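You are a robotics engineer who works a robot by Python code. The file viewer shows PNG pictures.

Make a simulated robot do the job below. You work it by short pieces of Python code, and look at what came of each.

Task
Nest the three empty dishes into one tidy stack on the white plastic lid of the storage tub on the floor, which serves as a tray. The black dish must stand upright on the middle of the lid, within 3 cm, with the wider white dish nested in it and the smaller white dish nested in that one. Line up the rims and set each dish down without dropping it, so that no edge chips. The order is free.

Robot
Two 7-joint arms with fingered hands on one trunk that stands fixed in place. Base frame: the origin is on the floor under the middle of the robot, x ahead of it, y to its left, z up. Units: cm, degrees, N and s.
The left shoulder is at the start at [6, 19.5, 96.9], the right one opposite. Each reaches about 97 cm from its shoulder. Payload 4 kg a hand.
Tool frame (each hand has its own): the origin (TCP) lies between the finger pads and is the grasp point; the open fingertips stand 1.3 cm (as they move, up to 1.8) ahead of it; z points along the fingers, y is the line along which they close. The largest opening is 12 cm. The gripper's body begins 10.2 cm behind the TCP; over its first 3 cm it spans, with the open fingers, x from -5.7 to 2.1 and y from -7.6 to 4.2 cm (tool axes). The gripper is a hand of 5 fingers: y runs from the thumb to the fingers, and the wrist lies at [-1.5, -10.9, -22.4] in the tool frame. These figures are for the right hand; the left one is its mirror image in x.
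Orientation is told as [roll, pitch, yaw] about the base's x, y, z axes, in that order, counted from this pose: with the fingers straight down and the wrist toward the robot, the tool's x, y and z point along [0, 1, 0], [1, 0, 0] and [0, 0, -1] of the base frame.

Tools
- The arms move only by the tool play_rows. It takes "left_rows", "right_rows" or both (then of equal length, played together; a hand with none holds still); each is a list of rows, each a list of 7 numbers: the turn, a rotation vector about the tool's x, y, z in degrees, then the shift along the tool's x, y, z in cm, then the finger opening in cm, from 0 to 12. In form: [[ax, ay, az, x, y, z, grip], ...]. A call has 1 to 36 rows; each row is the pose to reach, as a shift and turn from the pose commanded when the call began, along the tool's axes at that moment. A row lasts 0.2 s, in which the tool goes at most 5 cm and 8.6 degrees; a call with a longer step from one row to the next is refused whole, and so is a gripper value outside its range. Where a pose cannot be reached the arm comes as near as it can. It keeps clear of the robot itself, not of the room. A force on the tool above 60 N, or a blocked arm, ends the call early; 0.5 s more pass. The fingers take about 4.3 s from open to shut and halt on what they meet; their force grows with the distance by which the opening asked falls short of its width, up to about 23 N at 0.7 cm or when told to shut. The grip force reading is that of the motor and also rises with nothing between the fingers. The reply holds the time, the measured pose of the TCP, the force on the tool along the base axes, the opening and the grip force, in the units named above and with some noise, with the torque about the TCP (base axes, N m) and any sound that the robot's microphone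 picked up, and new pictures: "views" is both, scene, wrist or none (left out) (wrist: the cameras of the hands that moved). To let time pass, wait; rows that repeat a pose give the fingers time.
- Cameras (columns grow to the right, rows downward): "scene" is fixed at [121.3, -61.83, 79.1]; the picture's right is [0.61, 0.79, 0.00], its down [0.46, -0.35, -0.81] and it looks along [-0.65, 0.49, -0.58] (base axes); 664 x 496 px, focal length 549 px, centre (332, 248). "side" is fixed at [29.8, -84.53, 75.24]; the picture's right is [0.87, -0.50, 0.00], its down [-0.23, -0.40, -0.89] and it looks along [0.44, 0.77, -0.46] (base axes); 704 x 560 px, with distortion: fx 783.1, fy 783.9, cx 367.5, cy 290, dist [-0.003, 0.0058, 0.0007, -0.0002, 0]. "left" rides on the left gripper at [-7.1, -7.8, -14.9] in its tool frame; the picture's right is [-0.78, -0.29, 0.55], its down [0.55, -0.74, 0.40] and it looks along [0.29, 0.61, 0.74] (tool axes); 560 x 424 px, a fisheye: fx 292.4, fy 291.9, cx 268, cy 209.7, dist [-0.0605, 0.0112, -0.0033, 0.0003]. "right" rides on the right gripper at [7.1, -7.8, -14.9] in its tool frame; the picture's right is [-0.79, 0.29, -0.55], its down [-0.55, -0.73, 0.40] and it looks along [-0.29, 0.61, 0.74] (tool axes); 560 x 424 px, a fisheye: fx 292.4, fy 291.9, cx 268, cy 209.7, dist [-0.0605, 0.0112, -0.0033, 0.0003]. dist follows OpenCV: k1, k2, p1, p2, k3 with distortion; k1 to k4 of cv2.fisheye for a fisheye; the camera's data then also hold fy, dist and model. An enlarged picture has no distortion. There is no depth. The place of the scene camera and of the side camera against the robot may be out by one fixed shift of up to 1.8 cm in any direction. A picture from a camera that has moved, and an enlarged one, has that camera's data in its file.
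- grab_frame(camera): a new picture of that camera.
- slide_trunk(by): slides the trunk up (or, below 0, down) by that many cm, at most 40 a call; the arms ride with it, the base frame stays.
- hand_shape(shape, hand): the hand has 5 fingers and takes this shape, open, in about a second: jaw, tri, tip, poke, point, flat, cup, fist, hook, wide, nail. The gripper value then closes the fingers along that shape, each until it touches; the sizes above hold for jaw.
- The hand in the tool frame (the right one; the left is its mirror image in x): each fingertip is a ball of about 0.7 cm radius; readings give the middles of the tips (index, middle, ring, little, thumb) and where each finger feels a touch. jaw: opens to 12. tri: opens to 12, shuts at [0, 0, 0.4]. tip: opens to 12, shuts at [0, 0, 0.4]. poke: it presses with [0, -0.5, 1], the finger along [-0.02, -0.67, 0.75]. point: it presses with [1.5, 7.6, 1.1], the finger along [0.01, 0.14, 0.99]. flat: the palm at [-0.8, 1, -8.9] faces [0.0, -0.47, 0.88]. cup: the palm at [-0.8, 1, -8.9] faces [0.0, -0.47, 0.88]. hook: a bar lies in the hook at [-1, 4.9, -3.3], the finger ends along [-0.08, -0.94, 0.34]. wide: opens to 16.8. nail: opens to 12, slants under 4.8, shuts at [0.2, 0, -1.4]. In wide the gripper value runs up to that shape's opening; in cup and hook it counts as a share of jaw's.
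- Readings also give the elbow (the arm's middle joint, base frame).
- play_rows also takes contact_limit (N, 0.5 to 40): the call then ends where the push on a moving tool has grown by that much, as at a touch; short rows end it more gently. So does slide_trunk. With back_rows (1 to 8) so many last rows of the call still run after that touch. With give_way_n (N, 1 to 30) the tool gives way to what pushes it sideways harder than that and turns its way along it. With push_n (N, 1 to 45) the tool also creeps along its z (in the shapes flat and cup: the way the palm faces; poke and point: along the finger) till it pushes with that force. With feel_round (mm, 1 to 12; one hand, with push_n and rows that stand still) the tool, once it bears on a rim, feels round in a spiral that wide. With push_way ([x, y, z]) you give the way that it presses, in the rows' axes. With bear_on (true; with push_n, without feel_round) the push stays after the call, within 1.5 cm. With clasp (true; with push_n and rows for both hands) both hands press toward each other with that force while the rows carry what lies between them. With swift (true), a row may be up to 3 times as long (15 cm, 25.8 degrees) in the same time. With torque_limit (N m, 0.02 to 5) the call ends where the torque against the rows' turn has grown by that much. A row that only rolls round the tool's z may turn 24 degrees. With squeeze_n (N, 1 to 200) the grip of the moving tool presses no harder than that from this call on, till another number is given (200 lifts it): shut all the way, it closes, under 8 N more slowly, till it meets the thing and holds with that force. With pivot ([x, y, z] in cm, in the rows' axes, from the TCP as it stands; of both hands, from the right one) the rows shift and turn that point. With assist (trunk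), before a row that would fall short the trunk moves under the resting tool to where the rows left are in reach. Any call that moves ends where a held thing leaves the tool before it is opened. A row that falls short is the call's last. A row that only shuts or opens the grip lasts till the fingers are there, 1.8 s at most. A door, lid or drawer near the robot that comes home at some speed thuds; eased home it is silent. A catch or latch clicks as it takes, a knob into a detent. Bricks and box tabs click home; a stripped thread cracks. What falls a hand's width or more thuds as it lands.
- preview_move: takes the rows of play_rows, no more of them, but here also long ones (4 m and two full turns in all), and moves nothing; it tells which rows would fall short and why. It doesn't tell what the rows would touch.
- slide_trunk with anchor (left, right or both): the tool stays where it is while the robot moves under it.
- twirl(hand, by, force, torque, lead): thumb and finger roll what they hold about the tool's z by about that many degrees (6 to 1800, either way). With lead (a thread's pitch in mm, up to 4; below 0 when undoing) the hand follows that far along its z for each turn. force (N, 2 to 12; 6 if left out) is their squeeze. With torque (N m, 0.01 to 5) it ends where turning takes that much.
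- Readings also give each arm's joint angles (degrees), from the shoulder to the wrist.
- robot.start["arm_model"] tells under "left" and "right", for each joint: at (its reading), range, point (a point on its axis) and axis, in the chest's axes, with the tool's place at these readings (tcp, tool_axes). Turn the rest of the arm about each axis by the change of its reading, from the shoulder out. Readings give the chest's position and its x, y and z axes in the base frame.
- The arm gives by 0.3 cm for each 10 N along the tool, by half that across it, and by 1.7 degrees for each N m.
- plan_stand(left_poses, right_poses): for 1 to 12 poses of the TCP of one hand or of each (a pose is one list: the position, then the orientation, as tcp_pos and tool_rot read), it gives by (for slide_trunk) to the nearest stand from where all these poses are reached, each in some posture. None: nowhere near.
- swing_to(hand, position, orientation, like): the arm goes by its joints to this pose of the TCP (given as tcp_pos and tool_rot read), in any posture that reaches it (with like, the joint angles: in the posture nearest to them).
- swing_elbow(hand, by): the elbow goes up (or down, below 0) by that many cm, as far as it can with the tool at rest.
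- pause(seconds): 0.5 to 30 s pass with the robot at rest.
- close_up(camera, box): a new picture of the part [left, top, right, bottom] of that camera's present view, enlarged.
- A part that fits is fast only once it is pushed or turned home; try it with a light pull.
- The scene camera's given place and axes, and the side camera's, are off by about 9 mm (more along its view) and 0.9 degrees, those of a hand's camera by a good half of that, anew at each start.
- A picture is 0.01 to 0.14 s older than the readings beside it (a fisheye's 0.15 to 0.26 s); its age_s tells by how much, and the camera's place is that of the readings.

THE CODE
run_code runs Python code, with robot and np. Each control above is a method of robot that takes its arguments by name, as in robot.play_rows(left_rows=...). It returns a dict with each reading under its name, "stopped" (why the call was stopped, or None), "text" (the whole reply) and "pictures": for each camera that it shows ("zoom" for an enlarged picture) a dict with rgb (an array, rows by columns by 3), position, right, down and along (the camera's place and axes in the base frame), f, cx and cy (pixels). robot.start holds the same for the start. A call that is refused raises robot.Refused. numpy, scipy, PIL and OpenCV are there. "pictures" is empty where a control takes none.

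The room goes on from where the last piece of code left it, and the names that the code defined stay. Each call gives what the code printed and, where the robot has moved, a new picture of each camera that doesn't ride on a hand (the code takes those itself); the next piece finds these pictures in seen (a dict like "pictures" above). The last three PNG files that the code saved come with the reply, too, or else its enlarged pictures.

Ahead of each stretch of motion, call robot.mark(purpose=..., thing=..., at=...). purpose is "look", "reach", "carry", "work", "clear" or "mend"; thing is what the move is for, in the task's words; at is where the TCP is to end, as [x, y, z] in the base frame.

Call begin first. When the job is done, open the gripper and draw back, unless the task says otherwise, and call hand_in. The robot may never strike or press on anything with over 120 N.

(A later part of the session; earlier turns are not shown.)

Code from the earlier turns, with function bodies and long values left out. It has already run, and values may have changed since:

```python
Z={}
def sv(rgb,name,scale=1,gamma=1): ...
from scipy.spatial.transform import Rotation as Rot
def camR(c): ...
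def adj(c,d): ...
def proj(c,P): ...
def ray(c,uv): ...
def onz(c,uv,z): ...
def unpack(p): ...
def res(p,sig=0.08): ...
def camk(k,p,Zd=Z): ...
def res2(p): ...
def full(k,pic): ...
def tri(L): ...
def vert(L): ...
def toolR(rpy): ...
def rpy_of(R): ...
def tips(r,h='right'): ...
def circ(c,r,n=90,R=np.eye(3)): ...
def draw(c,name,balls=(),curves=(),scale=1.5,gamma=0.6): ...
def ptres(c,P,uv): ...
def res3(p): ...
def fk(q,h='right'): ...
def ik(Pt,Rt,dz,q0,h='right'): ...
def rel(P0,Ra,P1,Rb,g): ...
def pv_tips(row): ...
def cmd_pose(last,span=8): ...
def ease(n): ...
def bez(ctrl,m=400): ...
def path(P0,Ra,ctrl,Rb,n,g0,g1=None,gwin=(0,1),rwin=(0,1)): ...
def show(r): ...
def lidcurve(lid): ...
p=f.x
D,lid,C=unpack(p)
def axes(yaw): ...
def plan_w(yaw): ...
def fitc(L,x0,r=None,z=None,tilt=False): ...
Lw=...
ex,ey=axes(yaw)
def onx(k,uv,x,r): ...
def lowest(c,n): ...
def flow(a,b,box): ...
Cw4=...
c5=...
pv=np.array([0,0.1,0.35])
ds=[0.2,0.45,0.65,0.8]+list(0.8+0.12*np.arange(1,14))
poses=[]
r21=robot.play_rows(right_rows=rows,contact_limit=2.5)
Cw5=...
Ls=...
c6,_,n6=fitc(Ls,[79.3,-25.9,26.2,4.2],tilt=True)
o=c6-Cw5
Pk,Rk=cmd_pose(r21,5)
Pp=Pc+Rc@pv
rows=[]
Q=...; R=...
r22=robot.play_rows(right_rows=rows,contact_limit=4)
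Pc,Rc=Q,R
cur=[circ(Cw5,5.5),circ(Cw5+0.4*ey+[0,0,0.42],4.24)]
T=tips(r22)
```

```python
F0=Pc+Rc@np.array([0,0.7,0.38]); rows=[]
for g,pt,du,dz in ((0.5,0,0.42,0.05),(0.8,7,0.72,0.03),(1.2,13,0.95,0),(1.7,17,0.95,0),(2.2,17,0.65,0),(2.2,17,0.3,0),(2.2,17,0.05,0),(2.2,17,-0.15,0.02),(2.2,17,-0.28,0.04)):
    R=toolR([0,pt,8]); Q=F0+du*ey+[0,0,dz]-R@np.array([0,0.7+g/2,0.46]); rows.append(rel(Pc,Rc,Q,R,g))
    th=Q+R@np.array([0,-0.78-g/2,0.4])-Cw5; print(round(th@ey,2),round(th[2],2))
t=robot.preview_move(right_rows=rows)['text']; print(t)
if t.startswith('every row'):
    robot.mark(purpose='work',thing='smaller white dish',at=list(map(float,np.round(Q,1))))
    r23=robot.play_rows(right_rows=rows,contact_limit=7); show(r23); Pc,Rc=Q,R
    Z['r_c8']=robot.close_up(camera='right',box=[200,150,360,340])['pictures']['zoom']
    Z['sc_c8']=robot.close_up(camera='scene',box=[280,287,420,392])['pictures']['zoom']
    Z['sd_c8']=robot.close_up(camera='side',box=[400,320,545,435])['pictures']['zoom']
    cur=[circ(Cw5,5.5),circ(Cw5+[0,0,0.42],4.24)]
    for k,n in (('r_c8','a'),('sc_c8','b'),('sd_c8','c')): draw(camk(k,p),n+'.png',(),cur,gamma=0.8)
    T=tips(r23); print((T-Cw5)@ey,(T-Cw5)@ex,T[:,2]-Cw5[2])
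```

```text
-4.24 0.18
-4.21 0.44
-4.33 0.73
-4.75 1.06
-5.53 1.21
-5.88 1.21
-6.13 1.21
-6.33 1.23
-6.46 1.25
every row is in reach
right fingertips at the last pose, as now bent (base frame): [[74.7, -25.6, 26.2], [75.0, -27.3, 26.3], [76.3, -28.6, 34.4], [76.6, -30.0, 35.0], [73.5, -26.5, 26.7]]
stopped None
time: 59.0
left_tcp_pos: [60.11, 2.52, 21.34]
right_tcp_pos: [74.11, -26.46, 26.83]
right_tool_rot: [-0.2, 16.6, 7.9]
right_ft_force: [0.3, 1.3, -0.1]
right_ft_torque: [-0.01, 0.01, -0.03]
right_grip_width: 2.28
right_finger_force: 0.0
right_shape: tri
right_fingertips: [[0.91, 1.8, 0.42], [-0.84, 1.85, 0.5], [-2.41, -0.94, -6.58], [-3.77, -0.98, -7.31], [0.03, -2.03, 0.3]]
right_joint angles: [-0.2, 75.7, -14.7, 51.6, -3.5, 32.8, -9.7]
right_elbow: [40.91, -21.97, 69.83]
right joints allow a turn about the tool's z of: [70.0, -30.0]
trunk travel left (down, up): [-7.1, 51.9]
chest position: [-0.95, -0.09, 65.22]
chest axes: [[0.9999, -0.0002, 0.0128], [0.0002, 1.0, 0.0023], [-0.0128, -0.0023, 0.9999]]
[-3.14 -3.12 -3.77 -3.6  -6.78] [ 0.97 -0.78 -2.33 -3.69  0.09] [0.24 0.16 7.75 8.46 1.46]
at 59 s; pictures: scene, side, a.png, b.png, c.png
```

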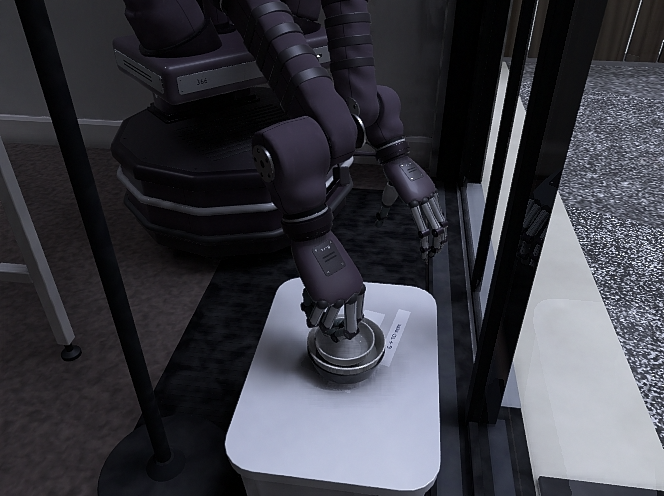

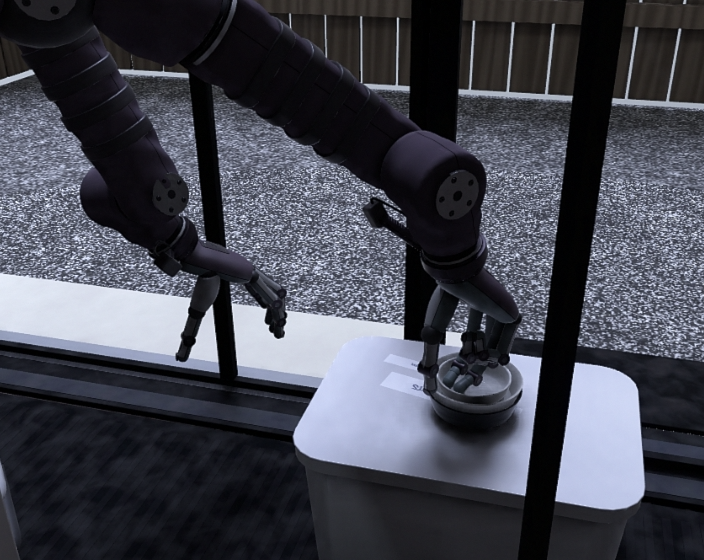

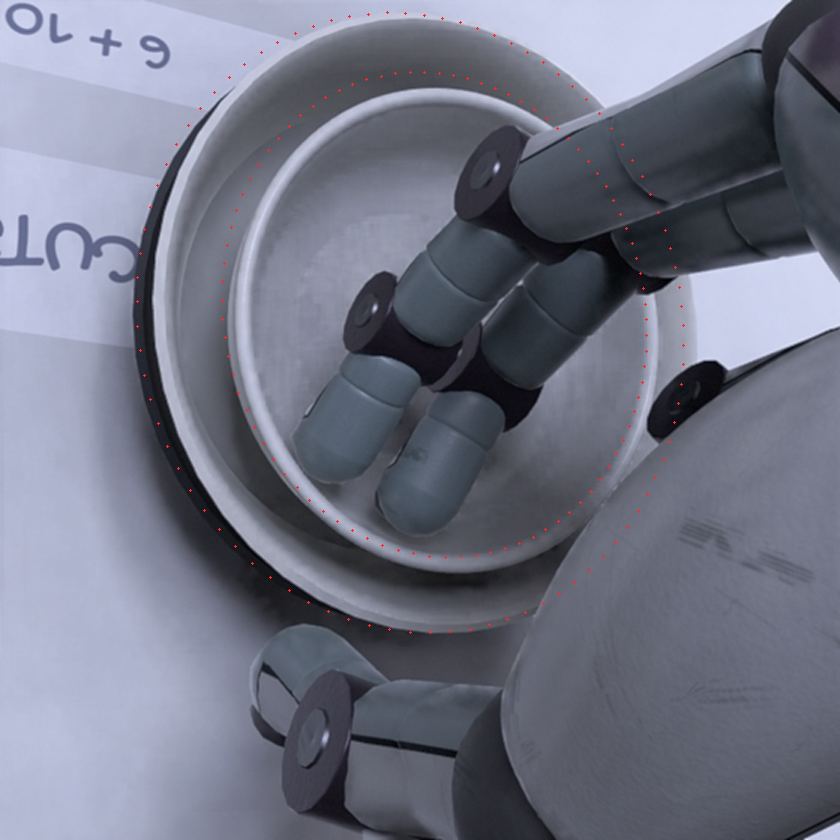

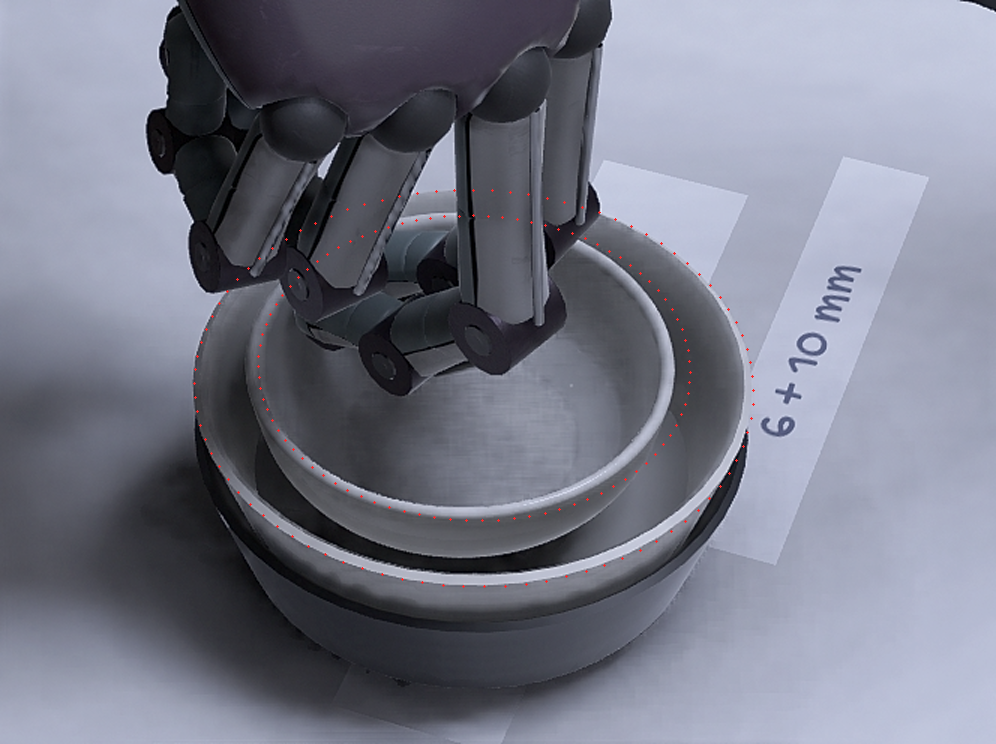

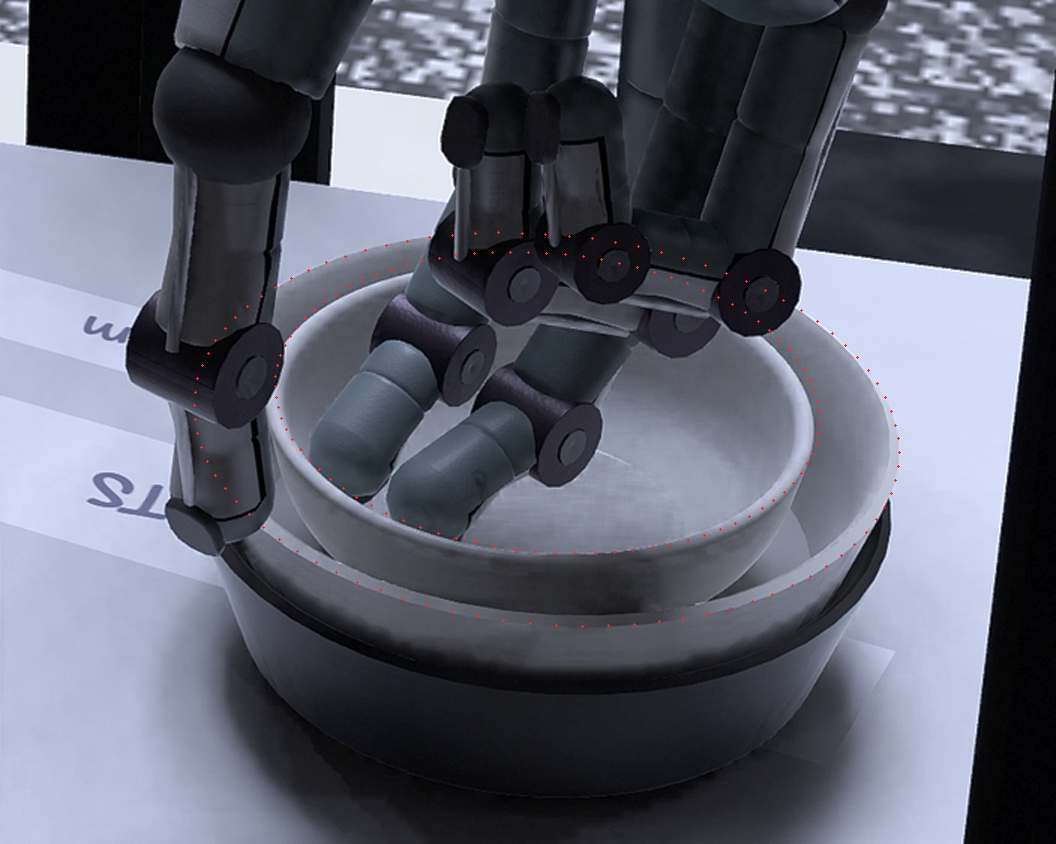

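```python
Ls=[('sc_c8',[(245,362),(675,372),(470,518),(330,479),(620,470),(600,250),(420,213),(270,294)]),('sd_c8',[(269,412),(815,425),(560,563),(400,533),(720,531),(760,337),(330,309),(390,277)])]
c8,_,n8=fitc(Ls,[78.7,-26,26.1,4.2],tilt=True); print('offset',c8-Cw5)
assert np.linalg.norm((c8-Cw5)[:2])<0.45
goal=np.array([62,-28.2,41.]); Rf=toolR([0,0,8])
rows=path(Pc,Rc,[Pc+1.3*ey+[0,0,3],Pc+0.5*ey+[0,0,9],goal],Rf,20,2.2,12,gwin=(0.1,1),rwin=(0.15,1))
for q in rows[:7]:
    R=Rc@Rot.from_rotvec(np.radians(q[:3])).as_matrix(); P=Pc+Rc@np.array(q[3:6]); h=q[6]/2+0.7; a=P+R@[0,h,0.5]-Cw5; print(round(a@ey,2),round(a[2],2))
t=robot.preview_move(right_rows=rows)['text']; print(t)
if t.startswith('every row'):
    robot.mark(purpose='clear',thing='smaller white dish',at=list(map(float,goal)))
    r24=robot.play_rows(right_rows=rows); show(r24)
    Z['sc_f']=robot.close_up(camera='scene',box=[280,287,420,392])['pictures']['zoom']
    Z['sd_f']=robot.close_up(camera='side',box=[400,320,545,435])['pictures']['zoom']
    Z['sc_F']=robot.close_up(camera='scene',box=[210,250,460,496])['pictures']['zoom']
    draw(camk('sc_f',p),'a.png',gamma=0.8); draw(camk('sd_f',p),'b.png',gamma=0.8); draw(camk('sc_F',p),'c.png',(),[lidcurve(lid),circ(np.r_[lid[:2],24.45],5.5)],gamma=0.8)
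```

```text
circle [ 78.57 -25.99  26.08] 4.24 lean x,y [-0.02  0.52] rms 0.047
offset [-0.25 -0.13  0.41]
-2.92 0.19
-2.79 0.55
-2.37 1.08
-2.01 1.85
-1.79 2.83
-1.77 4.01
-2.02 5.29
every row is in reach
right fingertips at the last pose, as now bent (base frame): [[63.6, -27.1, 40.5], [63.9, -28.8, 40.5], [61.3, -30.7, 47.6], [61.5, -32.0, 48.3], [60.0, -28.5, 40.7]]
stopped None
time: 63.4
left_tcp_pos: [60.11, 2.52, 21.34]
right_tcp_pos: [61.97, -28.41, 40.75]
right_tool_rot: [-0.2, 0.2, 7.8]
right_ft_force: [0.7, -0.8, 0.6]
right_ft_torque: [0.04, 0.01, 0.01]
right_grip_width: 11.41
right_finger_force: 0.2
right_shape: tri
right_fingertips: [[0.94, 6.68, 0.5], [-0.78, 6.72, 0.44], [-2.41, -0.94, -6.58], [-3.77, -0.98, -7.31], [0.04, -6.74, 0.06]]
right_joint angles: [-6.8, 36.2, -16.6, 107.7, 3.7, 0.2, -21.5]
right_elbow: [29.75, -26.73, 90.17]
right joints allow a turn about the tool's z of: [40.0, -200.0]
trunk travel left (down, up): [-7.1, 51.9]
chest position: [-0.98, -0.1, 65.21]
chest axes: [[0.9999, -0.0002, 0.0133], [0.0002, 1.0, 0.0024], [-0.0133, -0.0024, 0.9999]]
at 64 s; pictures: scene, side, a.png, b.png, c.png
```

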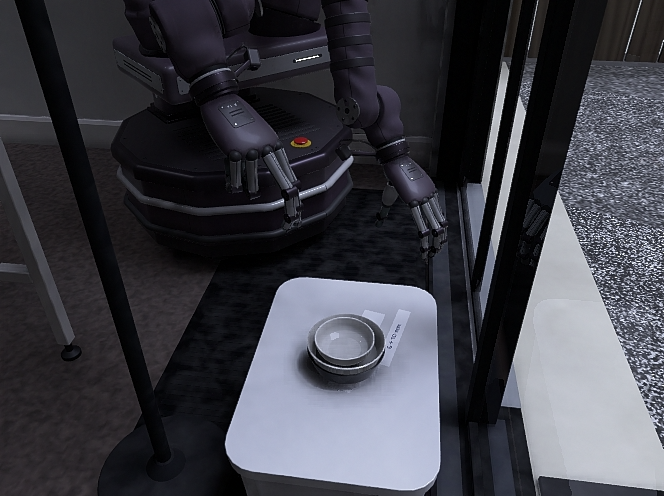

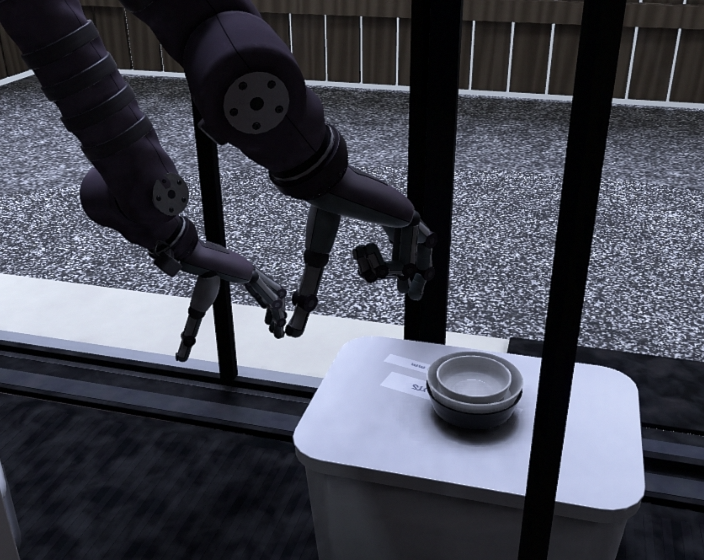

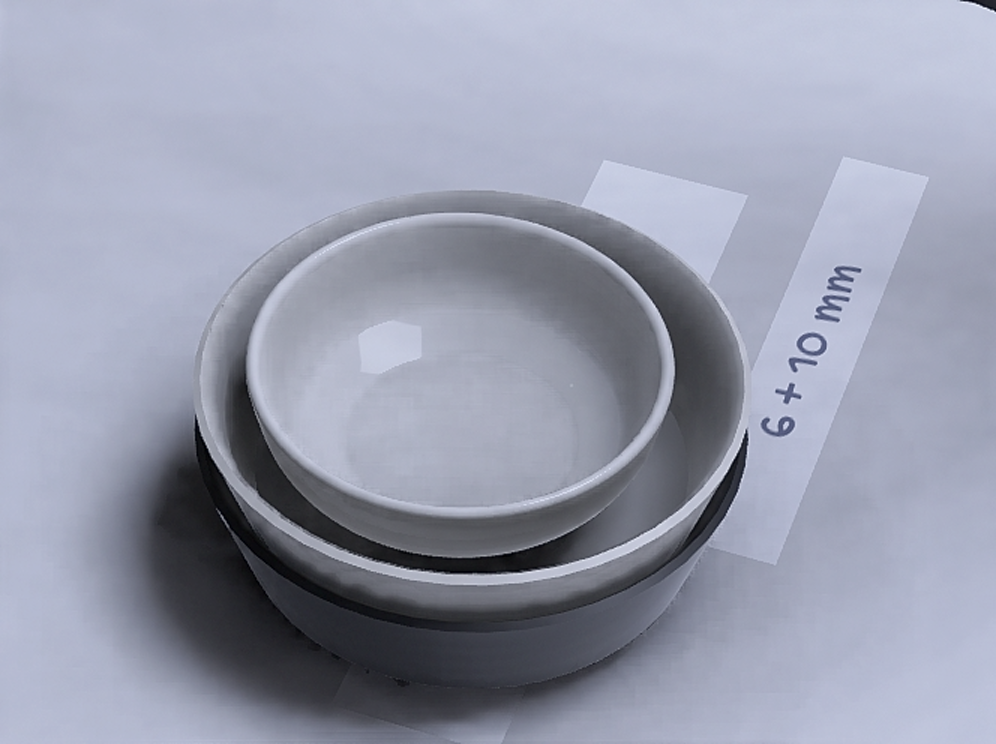

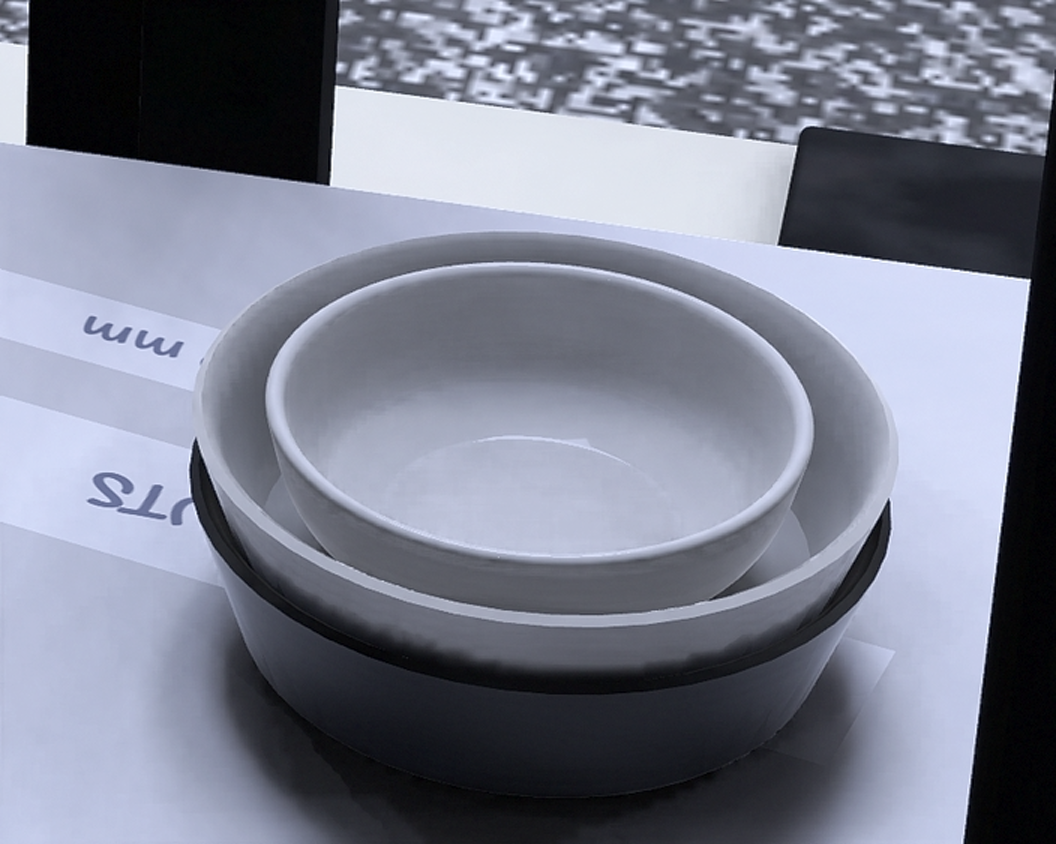

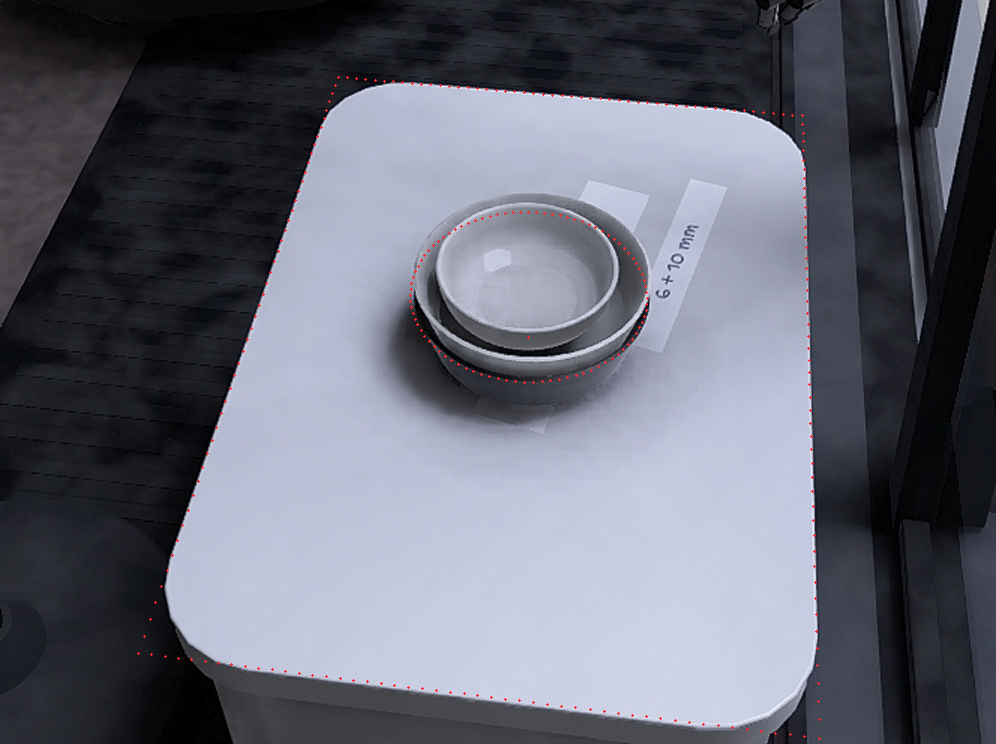

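```python
cb,_,_=fitc([('sc_f',[(195,440),(747,445),(475,632),(300,584),(680,571)]),('sd_f',[(190,472),(892,515),(590,694),(400,666),(800,650),(250,588)])],[78.8,-26,24.4,5.5],r=5.49,z=24.45)
cw,_,_=fitc([('sc_f',[(194,388),(751,400),(475,586),(470,190),(300,535),(680,531)]),('sd_f',[(193,408),(898,452),(590,626),(510,231),(400,595),(800,583)])],[78.8,-26,25.7,5.5],tilt=True)
cs_,_,_=fitc([('sc_f',[(246,362),(675,372),(470,518),(460,212),(330,479),(600,250)]),('sd_f',[(266,405),(815,425),(560,564),(515,262),(400,533),(760,337)])],[78.6,-26,26.1,4.2],tilt=True)
print('black-lid',np.linalg.norm(cb[:2]-lid[:2]),'wide-black',np.linalg.norm((cw-cb)[:2]),'small-wide',np.linalg.norm((cs_-cw)[:2]))
```

```text
circle [ 78.8  -25.9   24.45] 5.49 lean x,y [0. 0.] rms 0.043
circle [ 78.83 -25.84  25.67] 5.5 lean x,y [ 0.09 -0.06] rms 0.049
circle [ 78.56 -25.99  26.07] 4.25 lean x,y [0.02 0.34] rms 0.034
black-lid 0.1428377849550239 wide-black 0.06897983428194042 small-wide 0.30426376879809086
at 64 s; pictures: none, as the robot has not moved
```

Request:
hand_in()

```text
Handed in.
```

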